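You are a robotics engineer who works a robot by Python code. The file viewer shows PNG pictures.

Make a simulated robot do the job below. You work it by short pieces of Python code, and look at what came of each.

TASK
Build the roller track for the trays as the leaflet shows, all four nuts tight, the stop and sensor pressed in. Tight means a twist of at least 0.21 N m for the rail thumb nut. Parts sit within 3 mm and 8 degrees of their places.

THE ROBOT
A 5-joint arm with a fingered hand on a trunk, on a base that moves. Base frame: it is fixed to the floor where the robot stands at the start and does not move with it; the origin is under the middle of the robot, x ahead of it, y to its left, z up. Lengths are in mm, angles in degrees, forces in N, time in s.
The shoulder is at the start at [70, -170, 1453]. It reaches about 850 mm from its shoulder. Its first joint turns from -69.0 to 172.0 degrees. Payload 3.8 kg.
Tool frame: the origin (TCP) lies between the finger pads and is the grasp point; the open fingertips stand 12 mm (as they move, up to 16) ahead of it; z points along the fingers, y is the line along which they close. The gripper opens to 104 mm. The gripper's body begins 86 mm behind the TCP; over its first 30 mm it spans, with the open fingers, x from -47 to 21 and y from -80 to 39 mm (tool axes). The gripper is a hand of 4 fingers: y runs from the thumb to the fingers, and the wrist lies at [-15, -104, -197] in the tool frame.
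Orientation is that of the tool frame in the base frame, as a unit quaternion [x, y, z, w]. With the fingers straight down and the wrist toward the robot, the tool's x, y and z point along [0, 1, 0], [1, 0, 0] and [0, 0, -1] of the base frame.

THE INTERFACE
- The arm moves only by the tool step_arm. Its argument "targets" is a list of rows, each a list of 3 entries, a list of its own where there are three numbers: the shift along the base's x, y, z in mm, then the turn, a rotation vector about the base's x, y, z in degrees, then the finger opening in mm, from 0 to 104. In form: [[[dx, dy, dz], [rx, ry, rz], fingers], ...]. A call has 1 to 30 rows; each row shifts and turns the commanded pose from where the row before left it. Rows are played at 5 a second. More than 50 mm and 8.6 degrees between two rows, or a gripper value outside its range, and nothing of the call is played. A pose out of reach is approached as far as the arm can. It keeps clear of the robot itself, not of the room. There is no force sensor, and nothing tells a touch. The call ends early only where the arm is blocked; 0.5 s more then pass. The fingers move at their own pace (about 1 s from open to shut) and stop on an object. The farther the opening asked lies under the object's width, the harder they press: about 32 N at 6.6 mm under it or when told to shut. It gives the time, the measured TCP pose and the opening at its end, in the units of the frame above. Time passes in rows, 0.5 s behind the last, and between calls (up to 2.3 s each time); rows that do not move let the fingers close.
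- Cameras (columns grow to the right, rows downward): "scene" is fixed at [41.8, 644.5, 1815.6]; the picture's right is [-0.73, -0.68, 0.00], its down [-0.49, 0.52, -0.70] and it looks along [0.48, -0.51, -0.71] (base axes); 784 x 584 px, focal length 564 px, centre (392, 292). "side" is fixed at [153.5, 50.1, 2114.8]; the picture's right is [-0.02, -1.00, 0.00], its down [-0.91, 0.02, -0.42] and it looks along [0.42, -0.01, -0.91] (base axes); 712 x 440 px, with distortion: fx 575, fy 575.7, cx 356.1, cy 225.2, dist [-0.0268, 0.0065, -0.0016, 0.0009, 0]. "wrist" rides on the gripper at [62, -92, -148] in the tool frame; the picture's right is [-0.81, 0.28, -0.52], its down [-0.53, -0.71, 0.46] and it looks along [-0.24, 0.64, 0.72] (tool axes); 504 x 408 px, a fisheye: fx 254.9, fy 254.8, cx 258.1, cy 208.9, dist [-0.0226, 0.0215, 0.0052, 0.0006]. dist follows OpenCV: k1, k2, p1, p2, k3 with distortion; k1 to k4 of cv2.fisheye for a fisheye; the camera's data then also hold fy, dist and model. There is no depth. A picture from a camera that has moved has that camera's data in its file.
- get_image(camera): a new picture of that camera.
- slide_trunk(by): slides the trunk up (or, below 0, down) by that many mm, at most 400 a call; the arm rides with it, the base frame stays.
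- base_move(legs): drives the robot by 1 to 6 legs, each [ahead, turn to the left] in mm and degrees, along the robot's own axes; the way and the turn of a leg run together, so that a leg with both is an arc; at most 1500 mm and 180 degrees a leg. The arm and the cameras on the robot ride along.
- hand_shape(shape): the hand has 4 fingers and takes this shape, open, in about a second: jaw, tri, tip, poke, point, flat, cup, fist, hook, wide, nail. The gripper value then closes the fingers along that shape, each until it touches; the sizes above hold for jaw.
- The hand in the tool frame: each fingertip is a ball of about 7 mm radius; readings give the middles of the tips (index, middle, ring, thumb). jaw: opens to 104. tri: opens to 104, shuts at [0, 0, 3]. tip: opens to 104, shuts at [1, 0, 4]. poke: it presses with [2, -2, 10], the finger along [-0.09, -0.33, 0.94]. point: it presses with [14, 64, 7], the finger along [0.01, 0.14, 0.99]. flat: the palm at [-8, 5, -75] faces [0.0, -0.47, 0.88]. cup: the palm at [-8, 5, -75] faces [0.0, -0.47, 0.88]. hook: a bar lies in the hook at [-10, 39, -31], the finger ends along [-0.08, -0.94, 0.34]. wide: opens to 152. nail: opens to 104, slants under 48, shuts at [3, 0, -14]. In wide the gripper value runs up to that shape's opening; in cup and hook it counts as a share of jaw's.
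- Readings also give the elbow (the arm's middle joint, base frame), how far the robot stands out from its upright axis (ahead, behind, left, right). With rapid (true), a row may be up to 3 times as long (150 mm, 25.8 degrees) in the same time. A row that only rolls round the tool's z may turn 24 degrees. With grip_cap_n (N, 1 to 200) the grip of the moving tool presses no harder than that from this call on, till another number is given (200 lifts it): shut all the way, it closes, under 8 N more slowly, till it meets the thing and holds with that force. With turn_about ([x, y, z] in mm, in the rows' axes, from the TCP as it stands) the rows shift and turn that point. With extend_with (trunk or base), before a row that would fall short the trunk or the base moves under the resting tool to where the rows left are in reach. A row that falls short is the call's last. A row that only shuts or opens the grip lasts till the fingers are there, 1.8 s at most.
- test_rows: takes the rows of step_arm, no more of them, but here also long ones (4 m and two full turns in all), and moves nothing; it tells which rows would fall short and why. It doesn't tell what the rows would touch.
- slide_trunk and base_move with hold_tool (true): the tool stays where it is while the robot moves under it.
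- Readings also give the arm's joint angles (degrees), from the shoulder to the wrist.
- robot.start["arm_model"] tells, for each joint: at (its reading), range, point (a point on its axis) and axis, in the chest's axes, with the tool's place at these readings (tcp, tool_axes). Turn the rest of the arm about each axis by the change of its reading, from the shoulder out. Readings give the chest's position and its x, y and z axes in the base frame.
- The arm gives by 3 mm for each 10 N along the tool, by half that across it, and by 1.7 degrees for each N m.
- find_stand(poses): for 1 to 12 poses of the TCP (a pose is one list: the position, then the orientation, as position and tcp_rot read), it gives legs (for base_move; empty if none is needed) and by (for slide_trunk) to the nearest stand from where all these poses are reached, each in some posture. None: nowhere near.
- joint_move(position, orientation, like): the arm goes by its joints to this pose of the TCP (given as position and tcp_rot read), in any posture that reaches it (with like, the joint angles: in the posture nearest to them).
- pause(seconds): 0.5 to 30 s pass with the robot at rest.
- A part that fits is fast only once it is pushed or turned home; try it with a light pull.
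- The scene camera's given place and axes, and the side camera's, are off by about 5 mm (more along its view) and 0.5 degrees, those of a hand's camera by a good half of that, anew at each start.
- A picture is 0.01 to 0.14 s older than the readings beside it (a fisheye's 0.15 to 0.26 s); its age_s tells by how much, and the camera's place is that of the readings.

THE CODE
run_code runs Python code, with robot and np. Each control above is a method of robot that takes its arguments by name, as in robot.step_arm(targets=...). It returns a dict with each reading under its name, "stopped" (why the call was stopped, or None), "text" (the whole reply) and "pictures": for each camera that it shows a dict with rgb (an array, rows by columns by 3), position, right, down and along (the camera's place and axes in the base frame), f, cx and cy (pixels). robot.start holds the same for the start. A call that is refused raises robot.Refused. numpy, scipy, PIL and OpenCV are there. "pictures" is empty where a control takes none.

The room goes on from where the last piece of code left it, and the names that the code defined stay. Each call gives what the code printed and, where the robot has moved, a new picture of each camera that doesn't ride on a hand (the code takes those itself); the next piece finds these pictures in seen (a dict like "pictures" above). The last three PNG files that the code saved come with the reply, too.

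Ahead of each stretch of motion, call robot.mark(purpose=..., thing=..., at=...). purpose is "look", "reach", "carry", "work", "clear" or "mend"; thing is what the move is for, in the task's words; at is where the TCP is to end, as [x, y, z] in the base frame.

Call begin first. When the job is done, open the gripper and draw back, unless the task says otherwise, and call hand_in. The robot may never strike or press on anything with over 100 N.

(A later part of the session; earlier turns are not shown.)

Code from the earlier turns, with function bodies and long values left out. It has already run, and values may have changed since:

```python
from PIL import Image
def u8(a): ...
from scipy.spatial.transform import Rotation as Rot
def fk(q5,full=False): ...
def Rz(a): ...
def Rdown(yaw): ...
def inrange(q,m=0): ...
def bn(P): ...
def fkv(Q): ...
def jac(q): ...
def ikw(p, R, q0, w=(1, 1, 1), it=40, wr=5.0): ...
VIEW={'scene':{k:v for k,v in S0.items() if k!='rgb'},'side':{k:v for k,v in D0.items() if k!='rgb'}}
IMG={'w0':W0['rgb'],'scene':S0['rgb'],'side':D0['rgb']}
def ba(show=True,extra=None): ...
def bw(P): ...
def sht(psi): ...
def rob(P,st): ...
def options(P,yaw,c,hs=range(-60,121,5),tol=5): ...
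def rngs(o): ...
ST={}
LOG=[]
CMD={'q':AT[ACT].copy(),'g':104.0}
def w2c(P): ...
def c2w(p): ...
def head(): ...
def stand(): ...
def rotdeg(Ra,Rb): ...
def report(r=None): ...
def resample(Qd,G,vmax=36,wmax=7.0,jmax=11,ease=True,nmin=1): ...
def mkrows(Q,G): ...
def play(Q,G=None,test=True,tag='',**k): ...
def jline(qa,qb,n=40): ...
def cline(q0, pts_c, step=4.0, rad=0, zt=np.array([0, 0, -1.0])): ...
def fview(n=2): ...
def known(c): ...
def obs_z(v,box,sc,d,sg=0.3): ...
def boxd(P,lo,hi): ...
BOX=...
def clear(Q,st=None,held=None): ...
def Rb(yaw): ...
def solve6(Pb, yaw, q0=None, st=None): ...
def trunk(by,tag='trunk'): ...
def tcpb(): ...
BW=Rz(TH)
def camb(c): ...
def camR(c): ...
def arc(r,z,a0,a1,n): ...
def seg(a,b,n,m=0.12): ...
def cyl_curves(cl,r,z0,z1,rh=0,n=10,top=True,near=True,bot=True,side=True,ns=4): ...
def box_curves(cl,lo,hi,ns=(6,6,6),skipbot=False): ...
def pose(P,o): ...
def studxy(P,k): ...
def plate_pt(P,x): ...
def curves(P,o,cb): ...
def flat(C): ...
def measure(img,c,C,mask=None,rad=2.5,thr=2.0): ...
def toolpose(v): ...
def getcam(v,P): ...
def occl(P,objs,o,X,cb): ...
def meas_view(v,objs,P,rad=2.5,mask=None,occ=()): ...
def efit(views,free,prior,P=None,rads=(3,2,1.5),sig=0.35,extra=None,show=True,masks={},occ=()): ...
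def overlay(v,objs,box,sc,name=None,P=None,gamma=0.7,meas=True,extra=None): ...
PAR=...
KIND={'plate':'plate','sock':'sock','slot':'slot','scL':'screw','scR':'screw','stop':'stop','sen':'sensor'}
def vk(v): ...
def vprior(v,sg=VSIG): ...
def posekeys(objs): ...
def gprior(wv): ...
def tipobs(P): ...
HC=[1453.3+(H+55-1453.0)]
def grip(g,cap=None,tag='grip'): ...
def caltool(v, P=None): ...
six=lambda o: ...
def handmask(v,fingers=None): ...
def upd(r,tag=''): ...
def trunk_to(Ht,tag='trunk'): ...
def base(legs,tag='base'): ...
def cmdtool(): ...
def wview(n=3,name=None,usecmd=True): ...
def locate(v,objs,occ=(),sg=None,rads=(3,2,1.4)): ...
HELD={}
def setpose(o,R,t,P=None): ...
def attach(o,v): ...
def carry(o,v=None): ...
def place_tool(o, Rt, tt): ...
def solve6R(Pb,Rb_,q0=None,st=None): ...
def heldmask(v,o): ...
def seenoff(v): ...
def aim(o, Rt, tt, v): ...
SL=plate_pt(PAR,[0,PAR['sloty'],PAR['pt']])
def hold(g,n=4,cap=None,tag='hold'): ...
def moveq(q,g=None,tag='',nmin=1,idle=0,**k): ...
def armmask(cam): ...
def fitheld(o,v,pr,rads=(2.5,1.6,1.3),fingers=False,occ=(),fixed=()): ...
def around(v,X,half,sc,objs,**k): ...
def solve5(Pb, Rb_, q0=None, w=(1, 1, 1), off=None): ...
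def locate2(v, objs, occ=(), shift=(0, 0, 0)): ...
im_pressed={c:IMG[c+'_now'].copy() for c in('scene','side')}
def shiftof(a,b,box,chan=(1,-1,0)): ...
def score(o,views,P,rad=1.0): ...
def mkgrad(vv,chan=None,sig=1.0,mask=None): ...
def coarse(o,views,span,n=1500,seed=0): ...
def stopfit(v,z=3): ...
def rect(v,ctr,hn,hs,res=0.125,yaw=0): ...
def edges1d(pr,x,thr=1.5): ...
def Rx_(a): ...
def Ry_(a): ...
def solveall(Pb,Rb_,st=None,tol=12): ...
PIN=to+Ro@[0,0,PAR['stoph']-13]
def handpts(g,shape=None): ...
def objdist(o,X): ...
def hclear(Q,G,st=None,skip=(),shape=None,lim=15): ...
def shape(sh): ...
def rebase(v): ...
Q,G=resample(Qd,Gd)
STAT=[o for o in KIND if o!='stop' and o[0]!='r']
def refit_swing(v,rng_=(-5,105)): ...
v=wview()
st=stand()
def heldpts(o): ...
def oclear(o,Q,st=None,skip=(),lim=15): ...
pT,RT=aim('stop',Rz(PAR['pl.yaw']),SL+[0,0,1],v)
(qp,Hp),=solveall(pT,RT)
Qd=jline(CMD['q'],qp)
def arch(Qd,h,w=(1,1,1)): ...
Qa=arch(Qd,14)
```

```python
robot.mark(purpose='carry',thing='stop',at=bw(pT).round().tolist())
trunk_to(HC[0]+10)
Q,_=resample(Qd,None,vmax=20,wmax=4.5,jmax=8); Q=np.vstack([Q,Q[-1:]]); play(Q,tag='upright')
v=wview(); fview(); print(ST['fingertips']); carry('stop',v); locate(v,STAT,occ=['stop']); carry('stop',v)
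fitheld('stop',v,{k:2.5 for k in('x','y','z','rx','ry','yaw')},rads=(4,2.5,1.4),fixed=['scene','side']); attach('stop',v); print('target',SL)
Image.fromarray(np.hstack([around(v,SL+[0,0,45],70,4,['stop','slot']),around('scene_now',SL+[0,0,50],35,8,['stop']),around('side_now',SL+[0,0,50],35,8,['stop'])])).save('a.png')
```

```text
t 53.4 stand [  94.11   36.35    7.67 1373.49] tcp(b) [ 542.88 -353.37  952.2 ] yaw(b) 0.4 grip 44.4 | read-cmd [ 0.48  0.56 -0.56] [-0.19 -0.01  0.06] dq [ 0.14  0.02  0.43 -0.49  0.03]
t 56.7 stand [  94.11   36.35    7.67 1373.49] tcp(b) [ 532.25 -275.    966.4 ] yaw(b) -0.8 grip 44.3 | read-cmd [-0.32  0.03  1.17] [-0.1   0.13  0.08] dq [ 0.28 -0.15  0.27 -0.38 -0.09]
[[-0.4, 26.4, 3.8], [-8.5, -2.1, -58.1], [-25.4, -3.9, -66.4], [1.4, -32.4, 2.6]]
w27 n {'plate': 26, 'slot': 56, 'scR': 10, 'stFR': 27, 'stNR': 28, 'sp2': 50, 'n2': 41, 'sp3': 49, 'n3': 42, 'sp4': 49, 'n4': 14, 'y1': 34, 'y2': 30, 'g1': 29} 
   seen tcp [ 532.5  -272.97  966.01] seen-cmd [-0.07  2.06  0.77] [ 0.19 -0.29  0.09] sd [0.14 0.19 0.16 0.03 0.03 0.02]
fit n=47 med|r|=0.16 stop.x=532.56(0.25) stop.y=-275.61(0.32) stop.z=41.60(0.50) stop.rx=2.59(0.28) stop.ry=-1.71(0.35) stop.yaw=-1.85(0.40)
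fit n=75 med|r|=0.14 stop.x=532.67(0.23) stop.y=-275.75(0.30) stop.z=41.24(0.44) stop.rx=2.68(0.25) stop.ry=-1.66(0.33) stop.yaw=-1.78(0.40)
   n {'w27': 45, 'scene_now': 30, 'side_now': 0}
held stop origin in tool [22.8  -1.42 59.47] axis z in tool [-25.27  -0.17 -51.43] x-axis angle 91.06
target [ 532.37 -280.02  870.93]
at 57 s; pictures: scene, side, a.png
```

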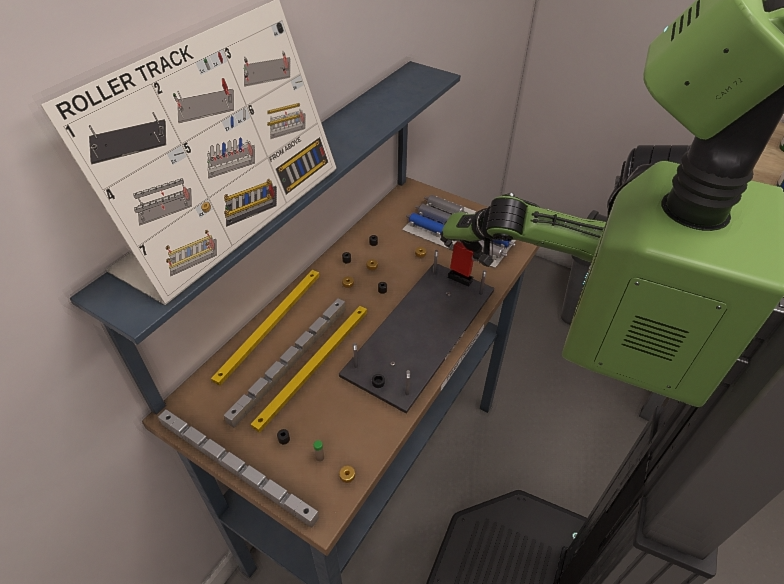

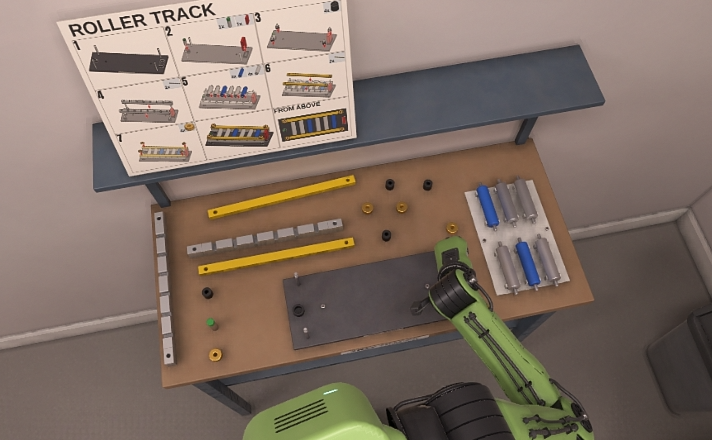

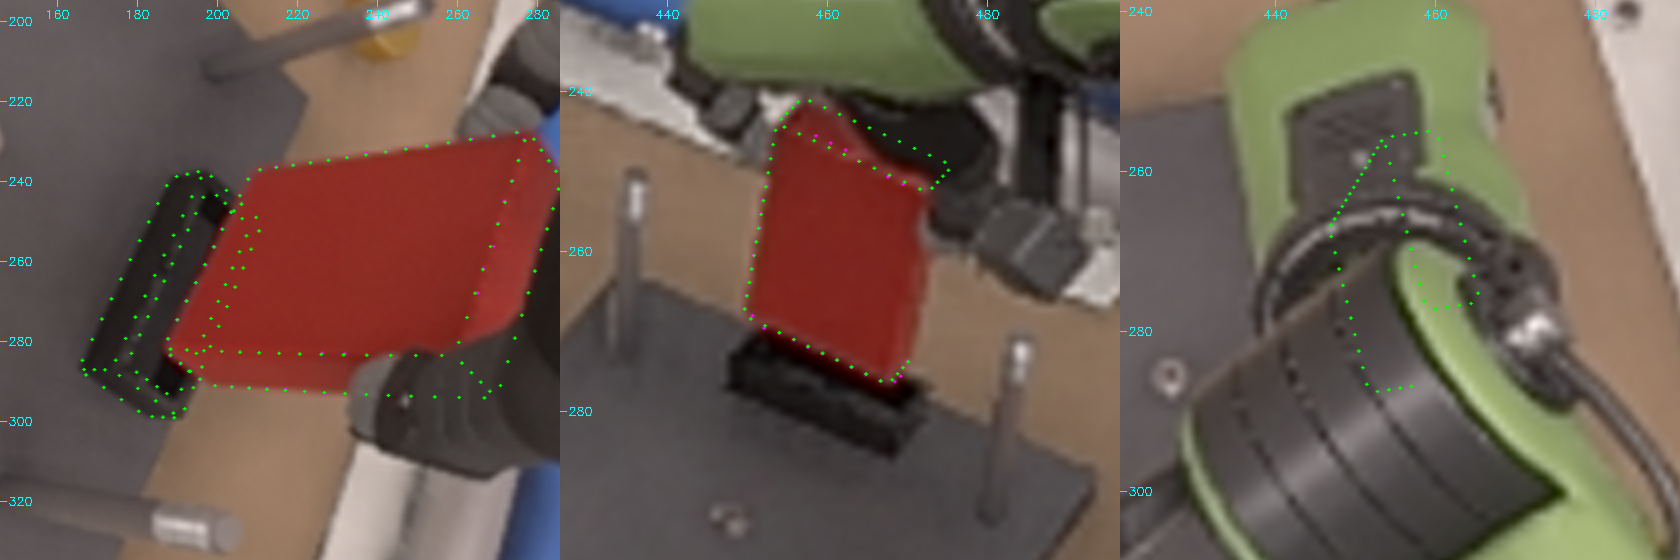

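```python
pT,RT=aim('stop',Rz(PAR['pl.yaw']),SL,v)
qp,Hp,ok=solve6R(pT,RT,q0=CMD['q']); hv=HC[0]-Hp-PAR['sloth']; print(qp,Hp,ok,'hover after arm move',hv); assert ok and hv>2
moveq(qp,tag='level',nmin=2)
if hv>3.5: trunk_to(Hp+PAR['sloth']+2.5)
r=robot.pause(seconds=0.5); upd(r,'settle')
def look_stop(z=0.6,rads=(4,2.5,1.4)):
    v=wview(); fview(); print(ST['fingertips']); carry('stop',v); locate(v,STAT,occ=['stop']); carry('stop',v)
    fitheld('stop',v,{'x':2,'y':2,'z':z,'rx':2.5,'ry':2.5,'yaw':2.5},rads=rads,fixed=['scene']); attach('stop',v); print('target',SL,'rim z',PAR['pt']+PAR['sloth'])
    Image.fromarray(np.hstack([around(v,SL+[0,0,25],45,7,['stop'],gamma=.6),around('scene_now',SL+[0,0,30],21,15,['stop'],gamma=.6)])).save('a.png'); return v
v=look_stop()
```

```text
[-13.36  36.25 127.05 -82.42  16.3 ] 1331.8830763281628 True hover after arm move 28.004000411200103
t 58.0 stand [  94.11   36.35    7.67 1373.49] tcp(b) [ 534.04 -275.74  975.9 ] yaw(b) 0.9 grip 44.0 | read-cmd [0.11 0.55 0.71] [0.08 0.28 0.1 ] dq [ 0.56 -0.45  0.05 -0.48 -0.4 ]
t 59.0 stand [  94.11   36.35    7.67 1347.98] tcp(b) [ 533.84 -276.82  950.7 ] yaw(b) 1.1 grip 44.0 | read-cmd [-0.09 -0.53  1.01] [ 0.11  0.37 -0.08] dq [ 0.46 -0.65 -0.35  0.02 -0.5 ]
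[[-0.4, 26.4, 3.8], [-8.5, -2.1, -58.1], [-25.4, -3.9, -66.4], [-0.5, -33.8, 3.1]]
w28 n {'plate': 26, 'slot': 41, 'scR': 10, 'stFR': 21, 'stNR': 29, 'sp2': 50, 'n2': 41, 'sp3': 49, 'n3': 41, 'sp4': 49, 'n4': 14, 'y1': 24, 'y2': 23, 'g1': 13} 
   seen tcp [ 535.28 -274.22  949.13] seen-cmd [ 1.35  2.07 -0.57] [0.31 0.09 0.  ] sd [0.14 0.18 0.15 0.04 0.03 0.02]
fit n=52 med|r|=0.10 stop.x=532.84(0.20) stop.y=-280.47(0.26) stop.z=24.84(0.37) stop.rx=0.13(0.23) stop.ry=1.11(0.33) stop.yaw=1.06(0.39)
fit n=75 med|r|=0.09 stop.x=532.77(0.19) stop.y=-280.40(0.25) stop.z=25.01(0.34) stop.rx=0.01(0.21) stop.ry=0.93(0.30) stop.yaw=1.24(0.38)
   n {'w28': 48, 'scene_now': 27}
held stop origin in tool [22.16 -2.01 59.32] axis z in tool [-25.18   0.38 -51.47] x-axis angle 89.66
target [ 532.37 -280.02  870.93] rim z 23.4181754228403
at 59 s; pictures: scene, side, a.png
```

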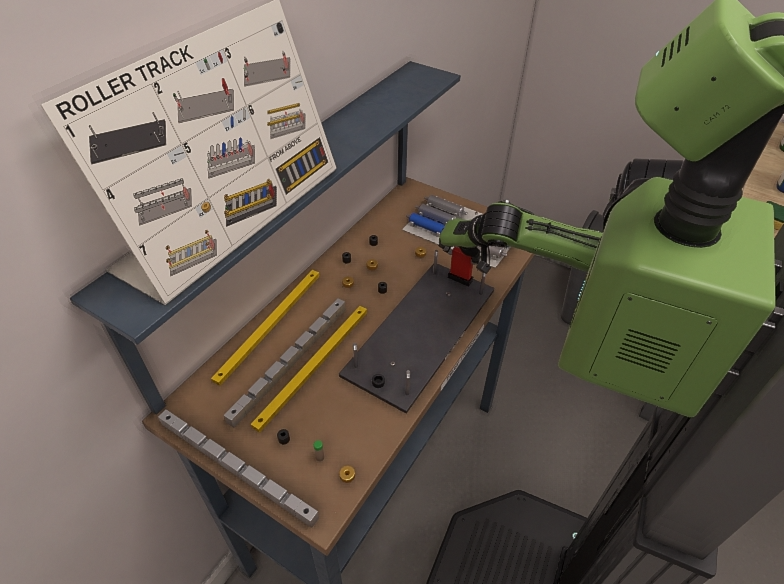

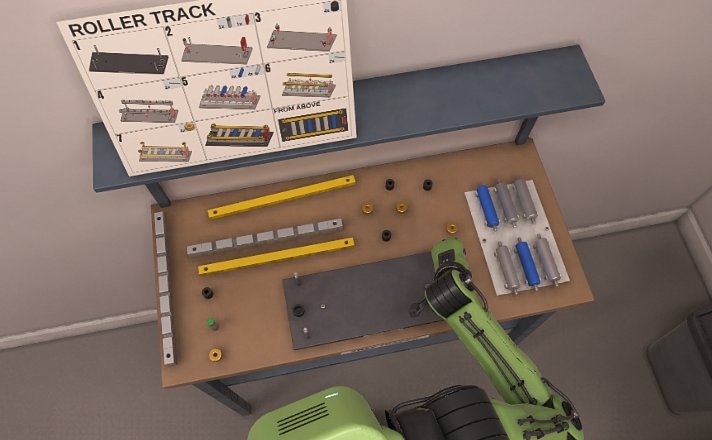

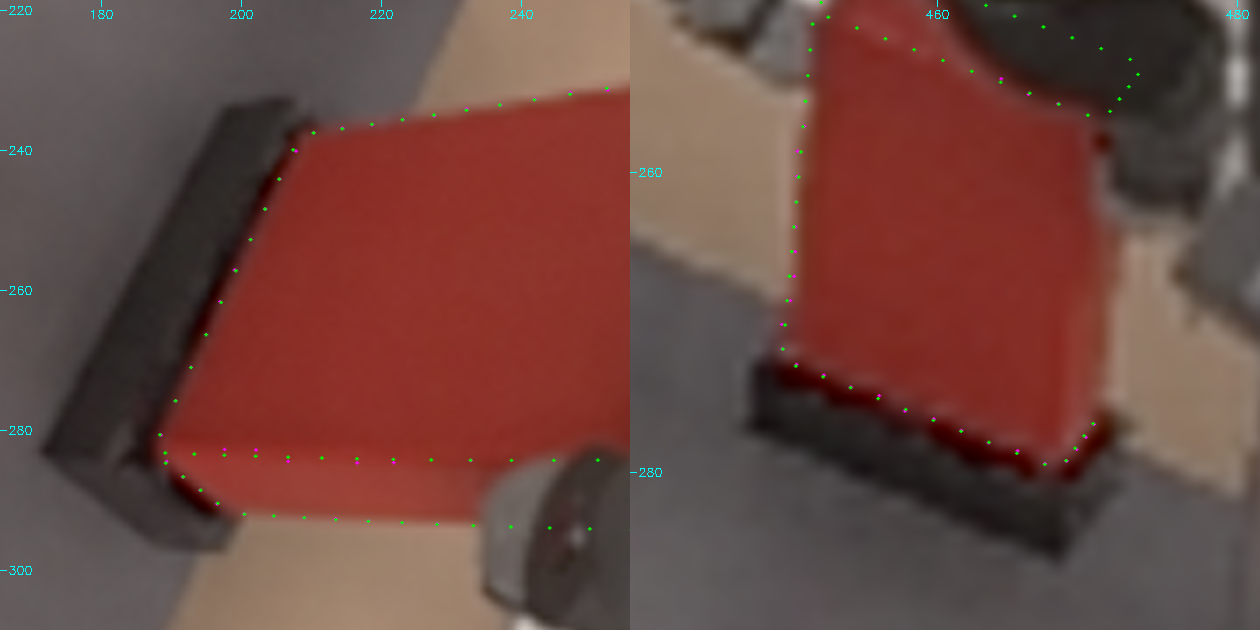

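```python
def ikb(p,R,q0,w=(1,1,1),off=np.zeros(3),it=30):
    # point off (tool) exactly at its place; rotation error weighted about the chest's axes
    q=np.array(q0,float); tgt=p+R@off; Wm=np.diag(w)*5.0
    for k in range(it):
        pp,RR,Jp,Jr=jac(q); o=RR@off; Jo=Jp+np.cross(Jr.T,o).T*np.pi/180
        er=np.degrees(Rot.from_matrix(R@RR.T).as_rotvec())
        J=np.vstack([30*Jo,Wm@Jr]); e=np.r_[30*(tgt-pp-o),Wm@er]; d=np.linalg.solve(J.T@J+1e-3*np.eye(5),J.T@e); m=np.abs(d).max()
        q+=d*min(1,8/max(m,1e-9))
        if m<1e-3: break
    pp,RR=fk(q); return q,np.linalg.norm(tgt-pp-RR@off),np.degrees(Rot.from_matrix(R@RR.T).as_rotvec())
def solve5(Pb,Rb_,q0=None,w=(1,1,1),off=np.zeros(3)):
    return ikb(w2c(bw(Pb)),ST['Rc'].T@BW@Rb_,CMD['q'] if q0 is None else q0,w,off)
pT,RT=aim('stop',Rz(PAR['pl.yaw']),SL+[0,0,PAR['sloth']+1.5],v)
q,ep,er=solve5(pT,RT,w=(1,1,3),off=HELD['stop'][1]); print(q,ep,er); assert np.abs(er).max()<1.2
moveq(q,tag='trim',idle=2)
v=look_stop(0.3,(2.5,1.6,1.3))
```

```text
[-13.7   36.66 127.19 -82.34  18.23] 0.002812269961405895 [-0.84 -0.26 -0.04]
t 60.2 stand [  94.11   36.35    7.67 1347.98] tcp(b) [ 534.05 -276.76  949.8 ] yaw(b) 0.1 grip 44.0 | read-cmd [1.02 0.06 0.09] [-0.04  0.38 -0.24] dq [ 0.3  -0.66 -0.59  0.54 -0.63]
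[[-0.4, 26.4, 3.8], [-8.5, -2.1, -58.1], [-25.4, -3.9, -66.4], [-0.5, -33.8, 3.1]]
w29 n {'plate': 26, 'slot': 17, 'scR': 10, 'stFR': 22, 'stNR': 11, 'sp2': 51, 'n2': 37, 'sp3': 49, 'n3': 38, 'sp4': 49, 'n4': 9, 'y1': 27, 'y2': 24, 'g1': 15} 
   seen tcp [ 534.4  -273.97  949.54] seen-cmd [ 1.37  2.85 -0.16] [0.28 0.1  0.23] sd [0.16 0.18 0.18 0.04 0.03 0.02]
fit n=48 med|r|=0.12 stop.x=532.47(0.17) stop.y=-279.42(0.20) stop.z=25.36(0.25) stop.rx=0.51(0.24) stop.ry=0.21(0.31) stop.yaw=0.35(0.36)
fit n=78 med|r|=0.12 stop.x=532.50(0.17) stop.y=-279.41(0.20) stop.z=25.29(0.25) stop.rx=0.60(0.22) stop.ry=0.24(0.29) stop.yaw=0.40(0.36)
   n {'w29': 48, 'scene_now': 30}
held stop origin in tool [22.06 -1.92 59.41] axis z in tool [-25.02   0.24 -51.55] x-axis angle 89.63
target [ 532.37 -280.02  870.93] rim z 23.4181754228403
at 60 s; pictures: scene, side, a.png
```

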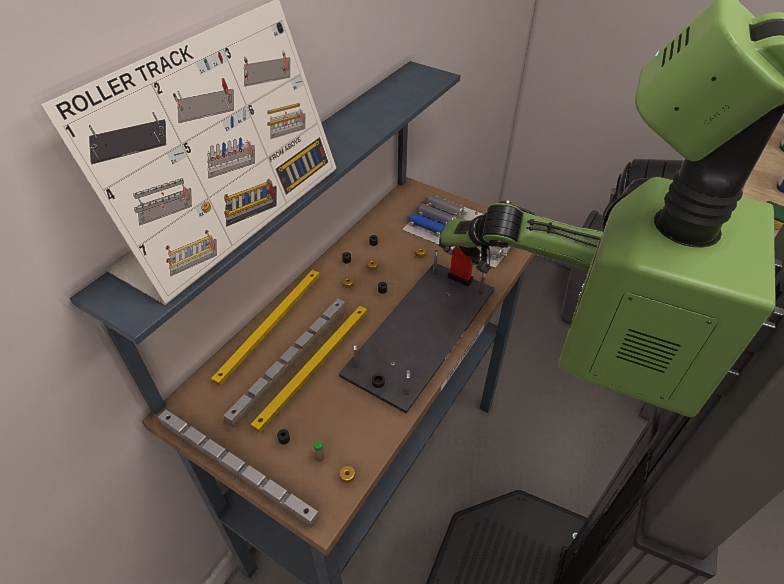

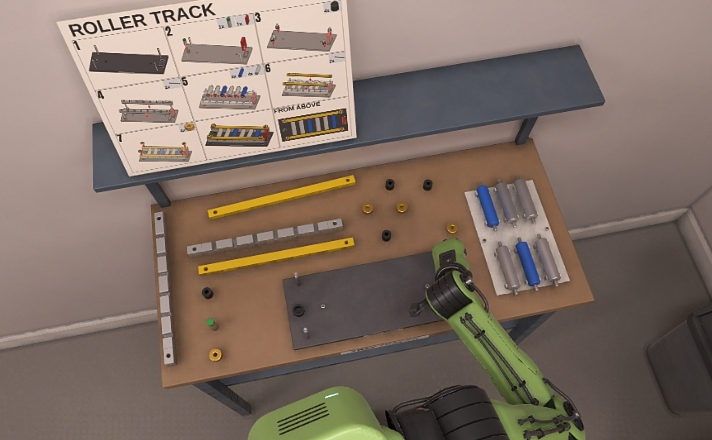

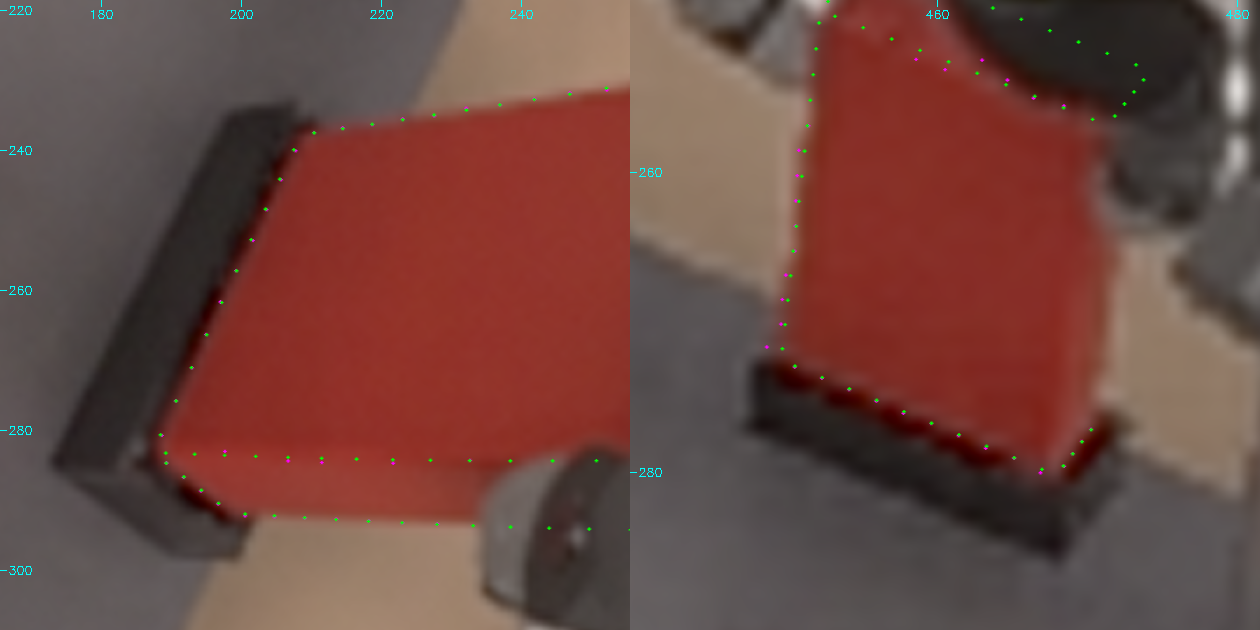

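```python
def nudge(d,idle=2,w=(1,1,3),off=None,tag='nudge'):
    p,R=cmdtool(); off=np.zeros(3) if off is None else off
    q,ep,er=solve5(p+np.array(d,float),R,w=w,off=off); return moveq(q,tag=tag,idle=idle)
nudge([0,-0.7,-0.3],off=HELD['stop'][1])
v=look_stop(0.3,(2.5,1.6,1.3))
e=pose(PAR,'stop')[1]-SL; print('error',e)
if abs(e[0])<0.6 and -0.6<e[1]<0.3:
    trunk_to(HC[0]-6.5)
    v=wview(); fview(); carry('stop',v); locate(v,STAT,occ=['stop']); carry('stop',v)
    Image.fromarray(np.hstack([around(v,SL+[0,0,35],60,5,['stop'],gamma=.6,meas=False),around('scene_now',SL+[0,0,30],25,12,['stop'],gamma=.6,meas=False)])).save('b.png')
```

```text
t 60.9 stand [  94.11   36.35    7.67 1347.98] tcp(b) [ 534.38 -277.74  949.5 ] yaw(b) 0.1 grip 44.0 | read-cmd [ 1.37 -0.27  0.1 ] [-0.17  0.25 -0.22] dq [ 0.18 -0.47 -0.42  0.6  -0.43]
[[-0.4, 26.4, 3.8], [-8.5, -2.1, -58.1], [-25.4, -3.9, -66.4], [-0.5, -33.8, 3.1]]
w30 n {'plate': 26, 'slot': 42, 'scR': 10, 'stFR': 23, 'stNR': 18, 'sp2': 51, 'n2': 42, 'sp3': 47, 'n3': 42, 'sp4': 49, 'n4': 14, 'y1': 26, 'y2': 23, 'g1': 13} 
   seen tcp [ 534.5  -274.91  948.96] seen-cmd [ 1.49  2.56 -0.45] [0.28 0.07 0.21] sd [0.14 0.18 0.16 0.04 0.03 0.02]
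fit n=49 med|r|=0.09 stop.x=532.63(0.17) stop.y=-280.31(0.20) stop.z=24.70(0.25) stop.rx=0.71(0.21) stop.ry=0.20(0.30) stop.yaw=0.48(0.35)
fit n=78 med|r|=0.10 stop.x=532.58(0.16) stop.y=-280.29(0.19) stop.z=24.76(0.24) stop.rx=0.69(0.20) stop.ry=0.21(0.28) stop.yaw=0.48(0.35)
   n {'w30': 49, 'scene_now': 29}
held stop origin in tool [22.13 -1.97 59.31] axis z in tool [-25.13   0.25 -51.5 ] x-axis angle 89.52
target [ 532.37 -280.02  870.93] rim z 23.4181754228403
error [ 0.21 -0.26 14.94]
t 61.7 stand [  94.11   36.35    7.67 1341.48] tcp(b) [ 534.18 -278.82  942.9 ] yaw(b) 0.1 grip 44.3 | read-cmd [ 1.17 -1.35 -0.  ] [-0.14  0.07 -0.15] dq [ 0.48 -0.37 -0.02 -0.1  -0.43]
w31 n {'plate': 26, 'slot': 35, 'scR': 10, 'stFR': 22, 'stNR': 25, 'sp2': 51, 'n2': 39, 'sp3': 48, 'n3': 39, 'sp4': 48, 'n4': 12, 'y1': 24, 'y2': 21, 'g1': 10} 
   seen tcp [ 534.38 -275.27  942.5 ] seen-cmd [ 1.37  2.2  -0.4 ] [0.12 0.   0.15] sd [0.14 0.18 0.16 0.04 0.03 0.02]
at 62 s; pictures: scene, side, a.png, b.png
```

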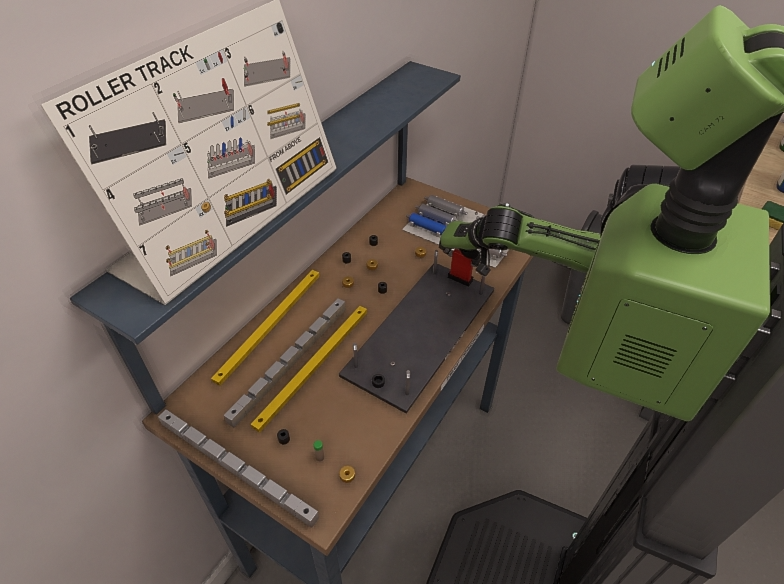

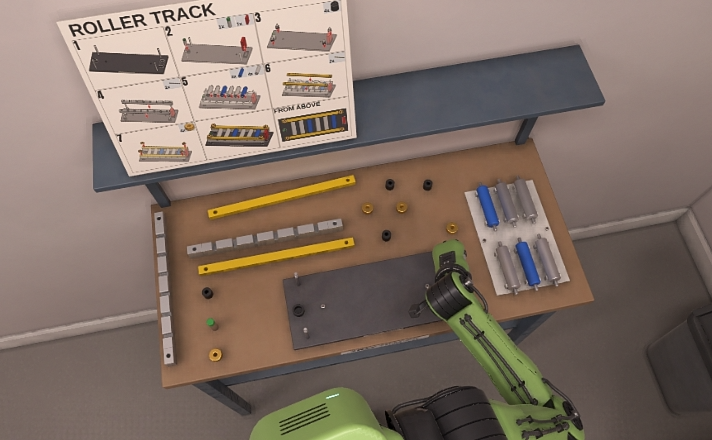

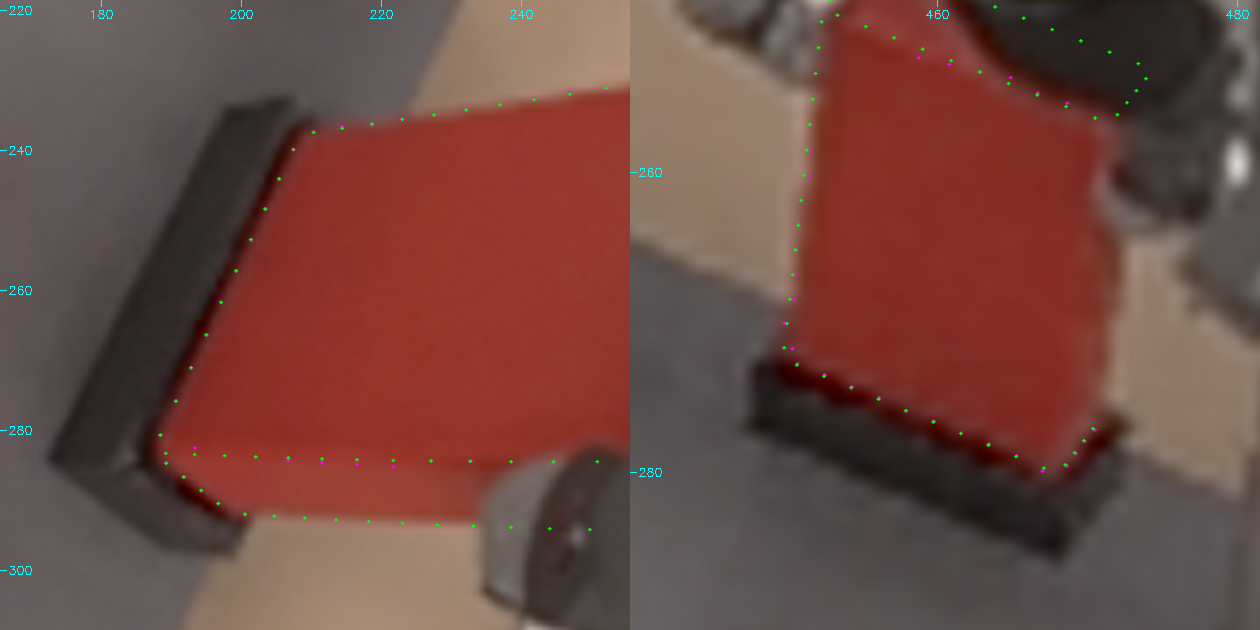

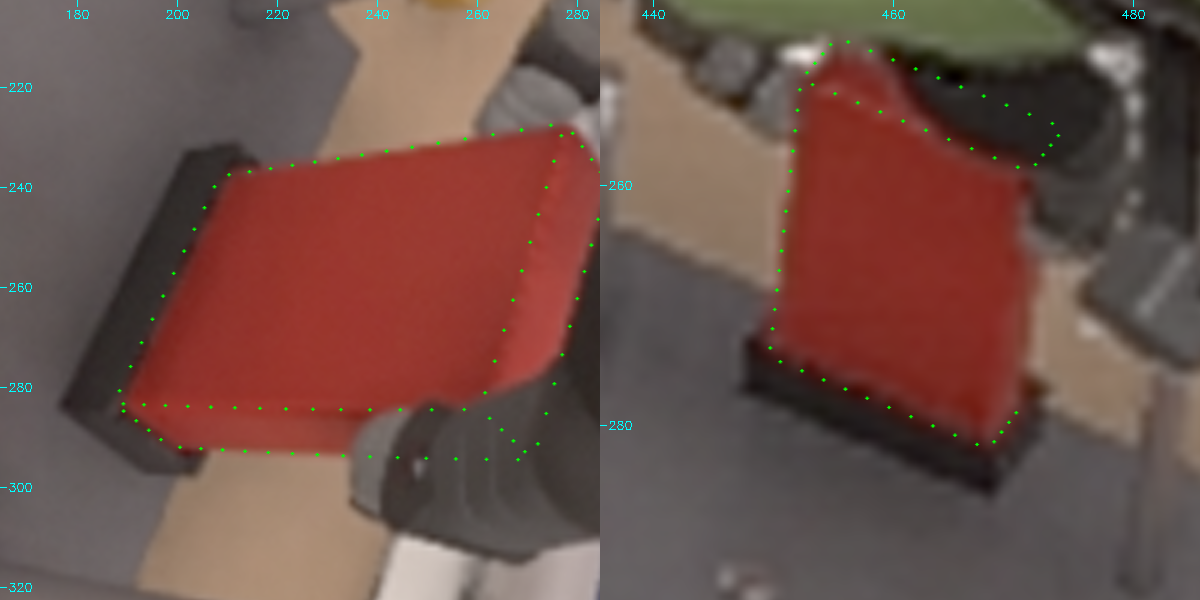

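```python
def give(): return ST['p'][2]-c2w(CMD['p'])[2]
trunk_to(HC[0]-6.5); assert give()<2.2
grip(57)
robot.mark(purpose='reach',thing='stop',at=bw(SL+[0,0,85]).round().tolist())
trunk_to(HC[0]+30)
v=wview(); fview(); setpose('stop',Rz(0),SL+[0,0,1]); locate(v,STAT,occ=['stop']); stopfit(v)
TOP=SL+[0,0,1+PAR['stoph']]
for yw in (0,-8,8): print(yw,[(q.round(),round(h)) for q,h in solveall(TOP+[0,0,11],Rdown(yw))],HC[0])
Image.fromarray(np.hstack([around(v,SL+[0,0,45],70,4,['stop'],gamma=.6,meas=False),around('scene_now',SL+[0,0,40],28,10,['stop'],gamma=.6,meas=False)])).save('a.png')
```

```text
t 62.4 stand [  94.11   36.35    7.67 1334.98] tcp(b) [ 532.37 -278.18  936.3 ] yaw(b) 0.1 grip 44.3 | read-cmd [-0.65 -0.7  -0.1 ] [-0.15  0.23 -0.14] dq [ 0.38 -0.37 -0.12  0.1  -0.43]
t 63.7 stand [  94.11   36.35    7.67 1334.98] tcp(b) [ 532.2  -278.55  936.1 ] yaw(b) 0.1 grip 57.0 | read-cmd [-0.82 -1.08 -0.3 ] [-0.15  0.23 -0.14] dq [ 0.28 -0.37 -0.22  0.2  -0.43]
tips [[0.0, 34.5, 3.4], [-9.2, -4.3, -49.4], [-25.3, -7.3, -56.5], [0.1, -37.2, 3.1]]
t 64.7 stand [  94.11   36.35    7.67 1364.98] tcp(b) [ 533.7  -278.12  967.2 ] yaw(b) 0.0 grip 55.9 | read-cmd [ 0.69 -0.65  0.8 ] [-0.27  0.08 -0.03] dq [ 0.58 -0.17  0.28 -0.5  -0.43]
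w32 n {'plate': 25, 'slot': 39, 'scR': 10, 'stFR': 27, 'stNR': 27, 'sp2': 51, 'n2': 40, 'sp3': 50, 'n3': 40, 'sp4': 46, 'n4': 14, 'y1': 30, 'y2': 26, 'g1': 24} 
   seen tcp [ 534.35 -275.43  966.14] seen-cmd [ 1.34  2.04 -0.26] [ 0.07 -0.09  0.12] sd [0.15 0.19 0.16 0.04 0.03 0.02]
fit n=77 med|r|=0.20 stop.x=532.27(0.38) stop.y=-280.53(0.50) stop.z=13.46(0.33) stop.rx=-0.97(0.35) stop.ry=-0.35(0.32) stop.yaw=0.38(0.42)
0 [(array([-55., 107., 122., -37., 114.]), 1349)] 1364.9830763281627
-8 [(array([-58., 113., 124., -44., 126.]), 1349)] 1364.9830763281627
8 [(array([-53., 104., 120., -29., 104.]), 1353)] 1364.9830763281627
at 65 s; pictures: scene, side, a.png
```

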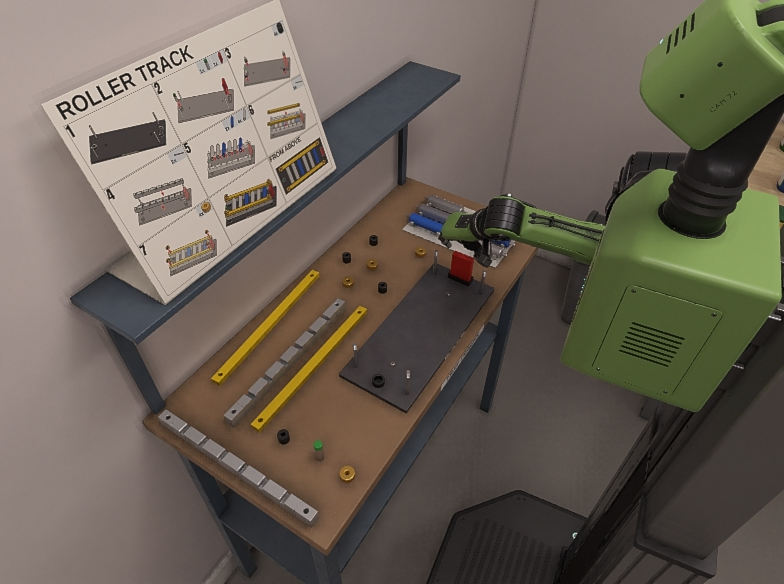

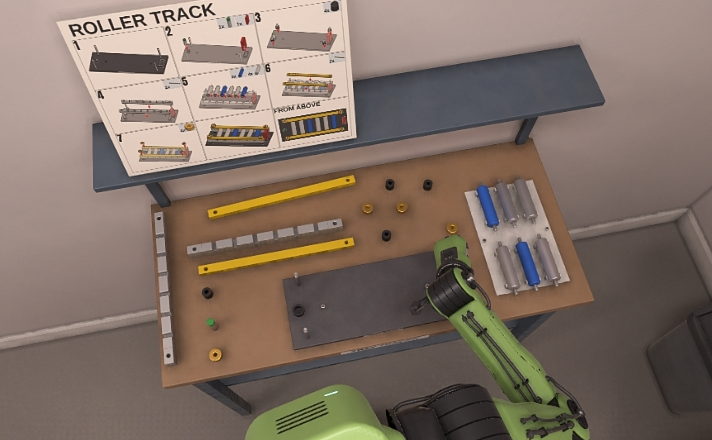

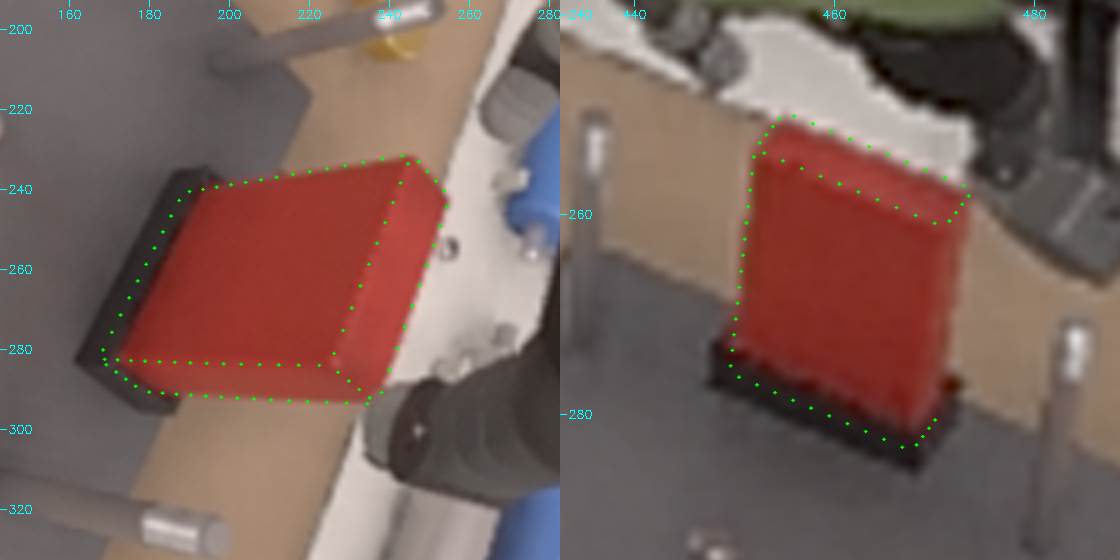

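```python
im_before={c:IMG[c+'_now'].copy() for c in('scene','side')}
dp,dR=seenoff(v); Ro,to=pose(PAR,'stop'); TOP=to+Ro@[0,0,PAR['stoph']]; print(TOP)
Ppress=np.array([532.4,-279.9,TOP[2]+11])-[dp[0],dp[1],0]-Rdown(0)@[0.3,-0.5,0]
(qp,Hp),=solveall(Ppress,Rdown(0)); Qd=jline(CMD['q'],qp); Gd=np.interp(np.linspace(0,1,len(Qd)),[0,.3,1],[57,57,0])
print([bn(c2w(x)).round() for x in fkv(Qd)[0][::6]],Hp,hclear(Qd,Gd))
assert hclear(Qd,Gd).get('stop',99)>3 and hclear(Qd,Gd).get('stFR',99)>3 and hclear(Qd,Gd).get('stNR',99)>3
Q,G=resample(Qd,Gd,jmax=12); play(Q,G,tag='over stop',grip_cap_n=10)
robot.mark(purpose='work',thing='stop',at=bw(TOP+[0,0,8]).round().tolist())
trunk_to(Hp+2)
v=wview(); fview(); print(ST['fingertips']); locate(v,STAT,occ=['stop']); stopfit(v)
p,R=caltool(v); T_=p+np.array(ST['fingertips'])[[0,3]]@R.T; print('tips',T_,'top',TOP)
Image.fromarray(np.hstack([around(v,SL+[0,0,70],60,5,['stop'],gamma=.6,meas=False,extra=T_),around('scene_now',SL+[0,0,60],30,10,['stop'],gamma=.6,meas=False)])).save('a.png')
```

```text
[ 531.81 -279.29  947.9 ]
[array([ 533., -278.,  966.]), array([ 533., -315.,  972.]), array([ 536., -338.,  980.]), array([ 541., -347.,  987.]), array([ 546., -341.,  990.]), array([ 546., -324.,  987.]), array([ 539., -298.,  977.])] 1353.598178420897 {'stop': 10.9}
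t 67.2 stand [  94.11   36.35    7.67 1364.98] tcp(b) [ 530.46 -282.4   972.  ] yaw(b) -0.2 grip 0.2 | read-cmd [-1.1  -0.16  1.71] [-0.   -0.    0.16] dq [-0.07  0.38  0.37 -0.57  0.49]
t 68.1 stand [  94.11   36.35    7.67 1355.6 ] tcp(b) [ 530.93 -282.08  962.  ] yaw(b) -0.1 grip 0.2 | read-cmd [-0.63  0.16  1.1 ] [-0.03  0.32  0.09] dq [0.03 0.48 0.07 0.03 0.69]
[[1.8, 2.7, 3.7], [-9.5, -2.7, -50.9], [-24.9, -5.7, -57.6], [-1.2, -7.8, 3.8]]
w33 n {'plate': 34, 'slot': 30, 'scR': 10, 'stFL': 4, 'stFR': 25, 'stNR': 26, 'sp2': 50, 'n2': 41, 'sp3': 50, 'n3': 44, 'sp4': 49, 'n4': 6, 'y1': 73, 'y2': 91, 'g1': 72} 
   seen tcp [ 532.39 -280.12  961.44] seen-cmd [0.83 2.11 0.54] [ 0.33  0.07 -0.02] sd [0.14 0.18 0.17 0.03 0.03 0.01]
fit n=62 med|r|=0.12 stop.x=532.46(0.46) stop.y=-279.93(0.40) stop.z=14.35(0.52) stop.rx=-0.27(0.38) stop.ry=-0.54(0.37) stop.yaw=0.45(0.28)
tips [[ 535.09 -278.3   957.75]
 [ 524.59 -281.3   957.64]] top [ 531.81 -279.29  947.9 ]
at 68 s; pictures: scene, side, a.png
```

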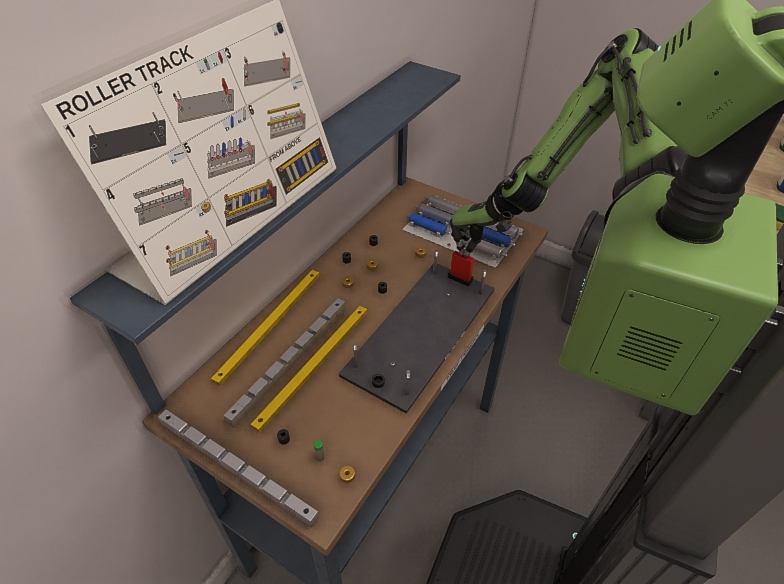

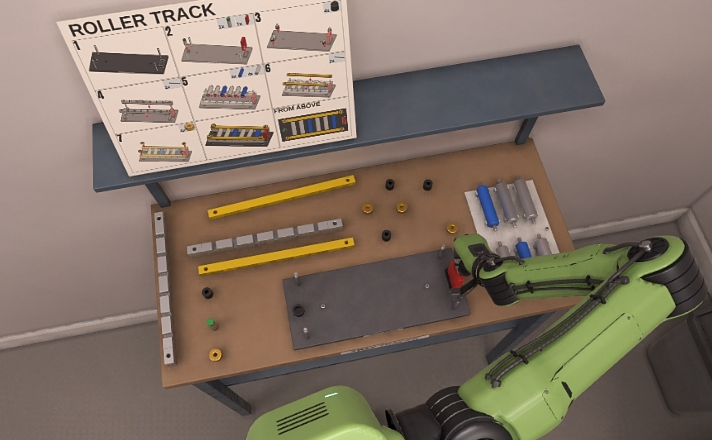

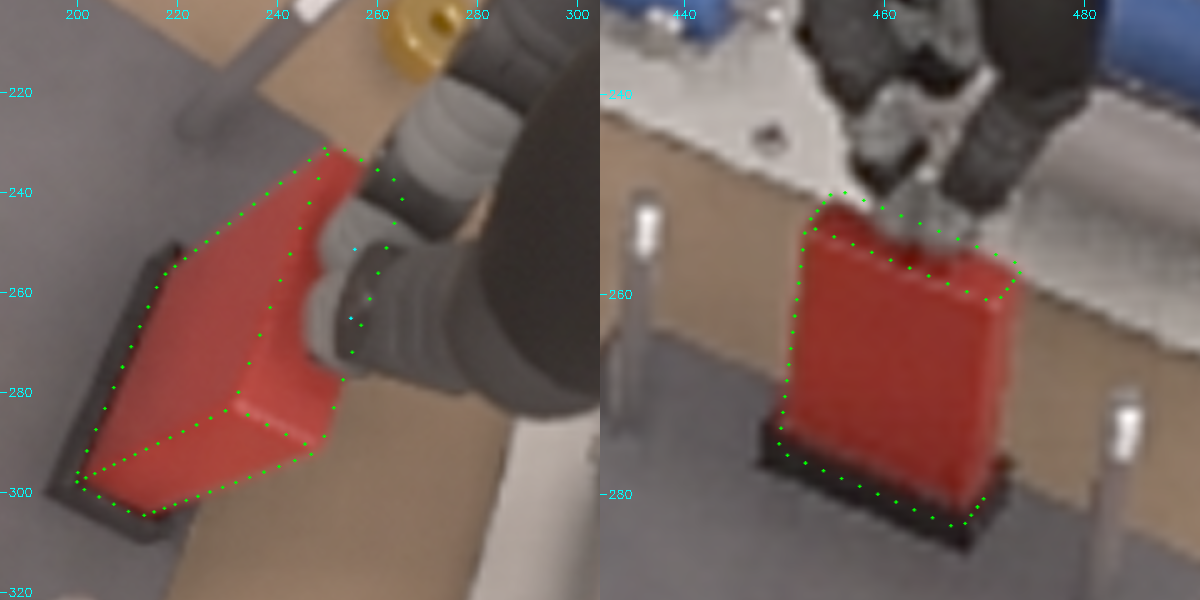

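```python
cbox=(467,254,478,266)
print('now vs first press',shiftof(im_pressed['scene'],IMG['scene_now'],cbox),'now vs released',shiftof(im_before['scene'],IMG['scene_now'],cbox))
im_b=IMG['scene_now'].copy(); H_touch=HC[0]-2.7
trunk_to(H_touch-10)
v=wview(); fview(); print(ST['fingertips']); locate2(v,STAT,occ=['stop']); stopfit(v)
print('moved px',shiftof(im_b,IMG['scene_now'],cbox))
Image.fromarray(np.hstack([around(v,SL+[0,0,70],60,5,['stop'],gamma=.6,meas=False),around('scene_now',SL+[0,0,60],30,10,['stop'],gamma=.6,meas=False)])).save('a.png')
```

```text
now vs first press [0.05 0.3 ] now vs released [0.25 0.07]
STOPPED: the arm was blocked; the commanded pose is now the measured one
t 69.5 stand [  94.11   36.35    7.67 1342.9 ] tcp(b) [ 532.92 -272.48  956.7 ] yaw(b) -0.1 grip 0.2 | read-cmd [1.36 9.76 8.5 ] [-0.   -0.    0.09] dq [-0.57  4.08  1.17 -1.27  4.19]
clock: 69.5
position: [573.8, -170.3, 956.7]
tcp_rot: [0.64, 0.769, 0.0, 0.0]
grip_width: 0.2
shape: tip
fingertips: [[5.1, -6.2, 0.5], [-9.4, -2.0, -60.2], [-24.5, -3.8, -65.6], [-5.9, 0.8, -0.2]]
joint angles: [-55.2, 110.7, 0.0, 123.1, 0.0, -38.0, 117.0]
elbow: [412.3, -355.6, 1387.3]
trunk travel left (down, up): [-796.0, 144.0]
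robot x, y, heading: [84.1, 54.4, 18.1]
stands out: [438.0, 272.0, 309.0, 563.0]
chest position: [81.5, 51.7, 1343.6]
chest axes: [[0.9501, 0.3118, 0.0025], [-0.3118, 0.9502, -0.0013], [-0.0028, 0.0005, 1.0]]
stopped: the arm was blocked; the commanded pose is now the measured one
Traceback (most recent call last):
  File "code62", line 5, in <module>
    trunk_to(H_touch-10)
    ~~~~~~~~^^^^^^^^^^^^
RuntimeError: stopped
at 70 s; pictures: scene, side
```

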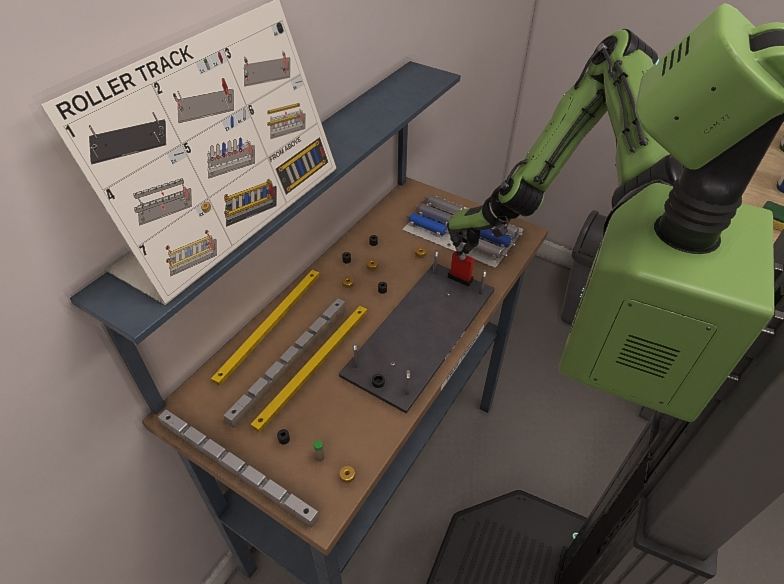

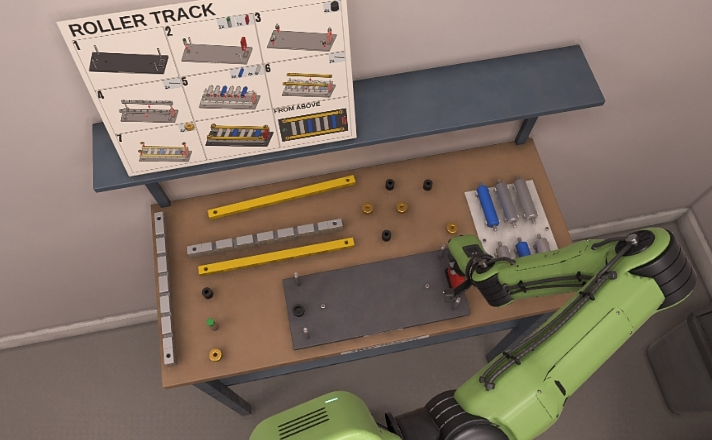

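```python
CMD['q']=ST['q'].copy(); CMD['p'],CMD['R']=fk(CMD['q'])
v=wview(); fview(); print(ST['fingertips']); locate2(v,STAT,occ=['stop']); stopfit(v)
print('moved px',shiftof(im_b,IMG['scene_now'],cbox), 'trunk',ST['trunk travel left (down, up)'],HC[0])
Image.fromarray(np.hstack([around(v,SL+[0,0,70],60,5,['stop'],gamma=.6,meas=False),around('scene_now',SL+[0,0,60],30,10,['stop'],gamma=.6,meas=False)])).save('a.png')
print(np.array([l[1]['chest position'] for l in LOG[8:]]).mean(0), ST['pc'])
print([ (l[0],l[1]['trunk travel left (down, up)'][0]+0,round(l[1]['pc'][2]-548.3,1)) for l in LOG[-14:]])
```

```text
[[5.1, -6.2, 0.5], [-9.4, -2.0, -60.2], [-24.5, -3.8, -65.6], [-5.9, 0.8, -0.2]]
w34 n {'plate': 33, 'slot': 40, 'scR': 10, 'stFL': 6, 'stFR': 20, 'stNR': 18, 'sp2': 50, 'n2': 39, 'sp3': 50, 'n3': 44, 'sp4': 49, 'y1': 73, 'y2': 94, 'g1': 72} 
   seen tcp [ 533.85 -269.93  957.09] seen-cmd [-2.55  1.67  2.04] [ 0.26 -0.15  0.09] sd [0.14 0.2  0.19 0.03 0.03 0.01]
fit n=35 med|r|=0.15 stop.x=532.40(0.46) stop.y=-280.01(0.49) stop.z=10.36(0.96) stop.rx=0.38(0.54) stop.ry=0.11(0.46) stop.yaw=1.21(0.69)
moved px [-0.07  0.08] trunk [-796.0, 144.0] 1342.898178420897
[  84.72   51.15 1329.75] [  85.87   52.97 1342.9 ]
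[('trunk', -826.0, np.float64(825.2)), ('upright', -826.0, np.float64(825.2)), ('level', -826.0, np.float64(825.2)), ('trunk', -800.0, np.float64(799.7)), ('settle', -800.0, np.float64(799.7)), ('trim', -800.0, np.float64(799.7)), ('nudge', -800.0, np.float64(799.7)), ('trunk', -794.0, np.float64(793.2)), ('trunk', -787.0, np.float64(786.7)), ('grip', -787.0, np.float64(786.7)), ('trunk', -817.0, np.float64(816.7)), ('over stop', -817.0, np.float64(816.7)), ('trunk', -808.0, np.float64(807.3)), ('trunk', -796.0, np.float64(794.6))]
at 71 s; pictures: a.png
```

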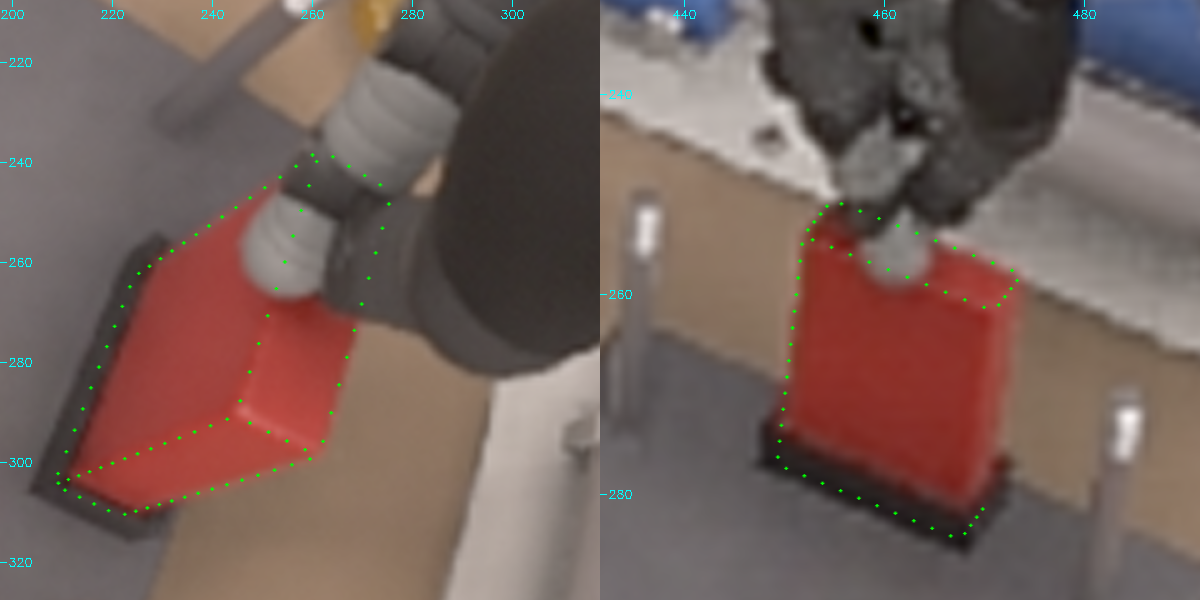

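```python
for l in LOG[8:]:
    S_=l[1]; M=np.array(S_['chest axes']); 
    if abs(M[2,0])+abs(M[2,1])>0.0009 : print(l[0],S_['clock'],S_['chest position'],M[2],bn(S_['p']))
print(np.array([l[1]['chest axes'][2] for l in LOG[8:]]).mean(0))
v2=wview(); print(VIEW[v2]['read']['position'],VIEW[v]['read']['position'])
```

```text
grip 26.4 [86.1, 51.8, 1290.7] [0. 0. 1.] [ 534.54 -279.6   925.2 ]
trunk 27.3 [80.3, 51.9, 1277.0] [-0.  0.  1.] [ 535.95 -279.15  923.  ]
trunk 28.0 [86.9, 52.4, 1290.4] [0. 0. 1.] [ 533.7  -279.75  924.  ]
trunk 36.3 [82.4, 50.8, 1298.0] [-0. -0.  1.] [ 530.01 -278.25  933.  ]
trunk 61.7 [84.6, 51.8, 1341.9] [ 0. -0.  1.] [ 534.18 -278.82  942.9 ]
trunk 69.5 [81.5, 51.7, 1343.6] [-0.  0.  1.] [ 532.92 -272.48  956.7 ]
[ 0. -0.  1.]
[ 471.7 -126.8 1105.3] [ 471.7 -126.8 1105.3]
at 71 s; pictures: none, as the robot has not moved
```

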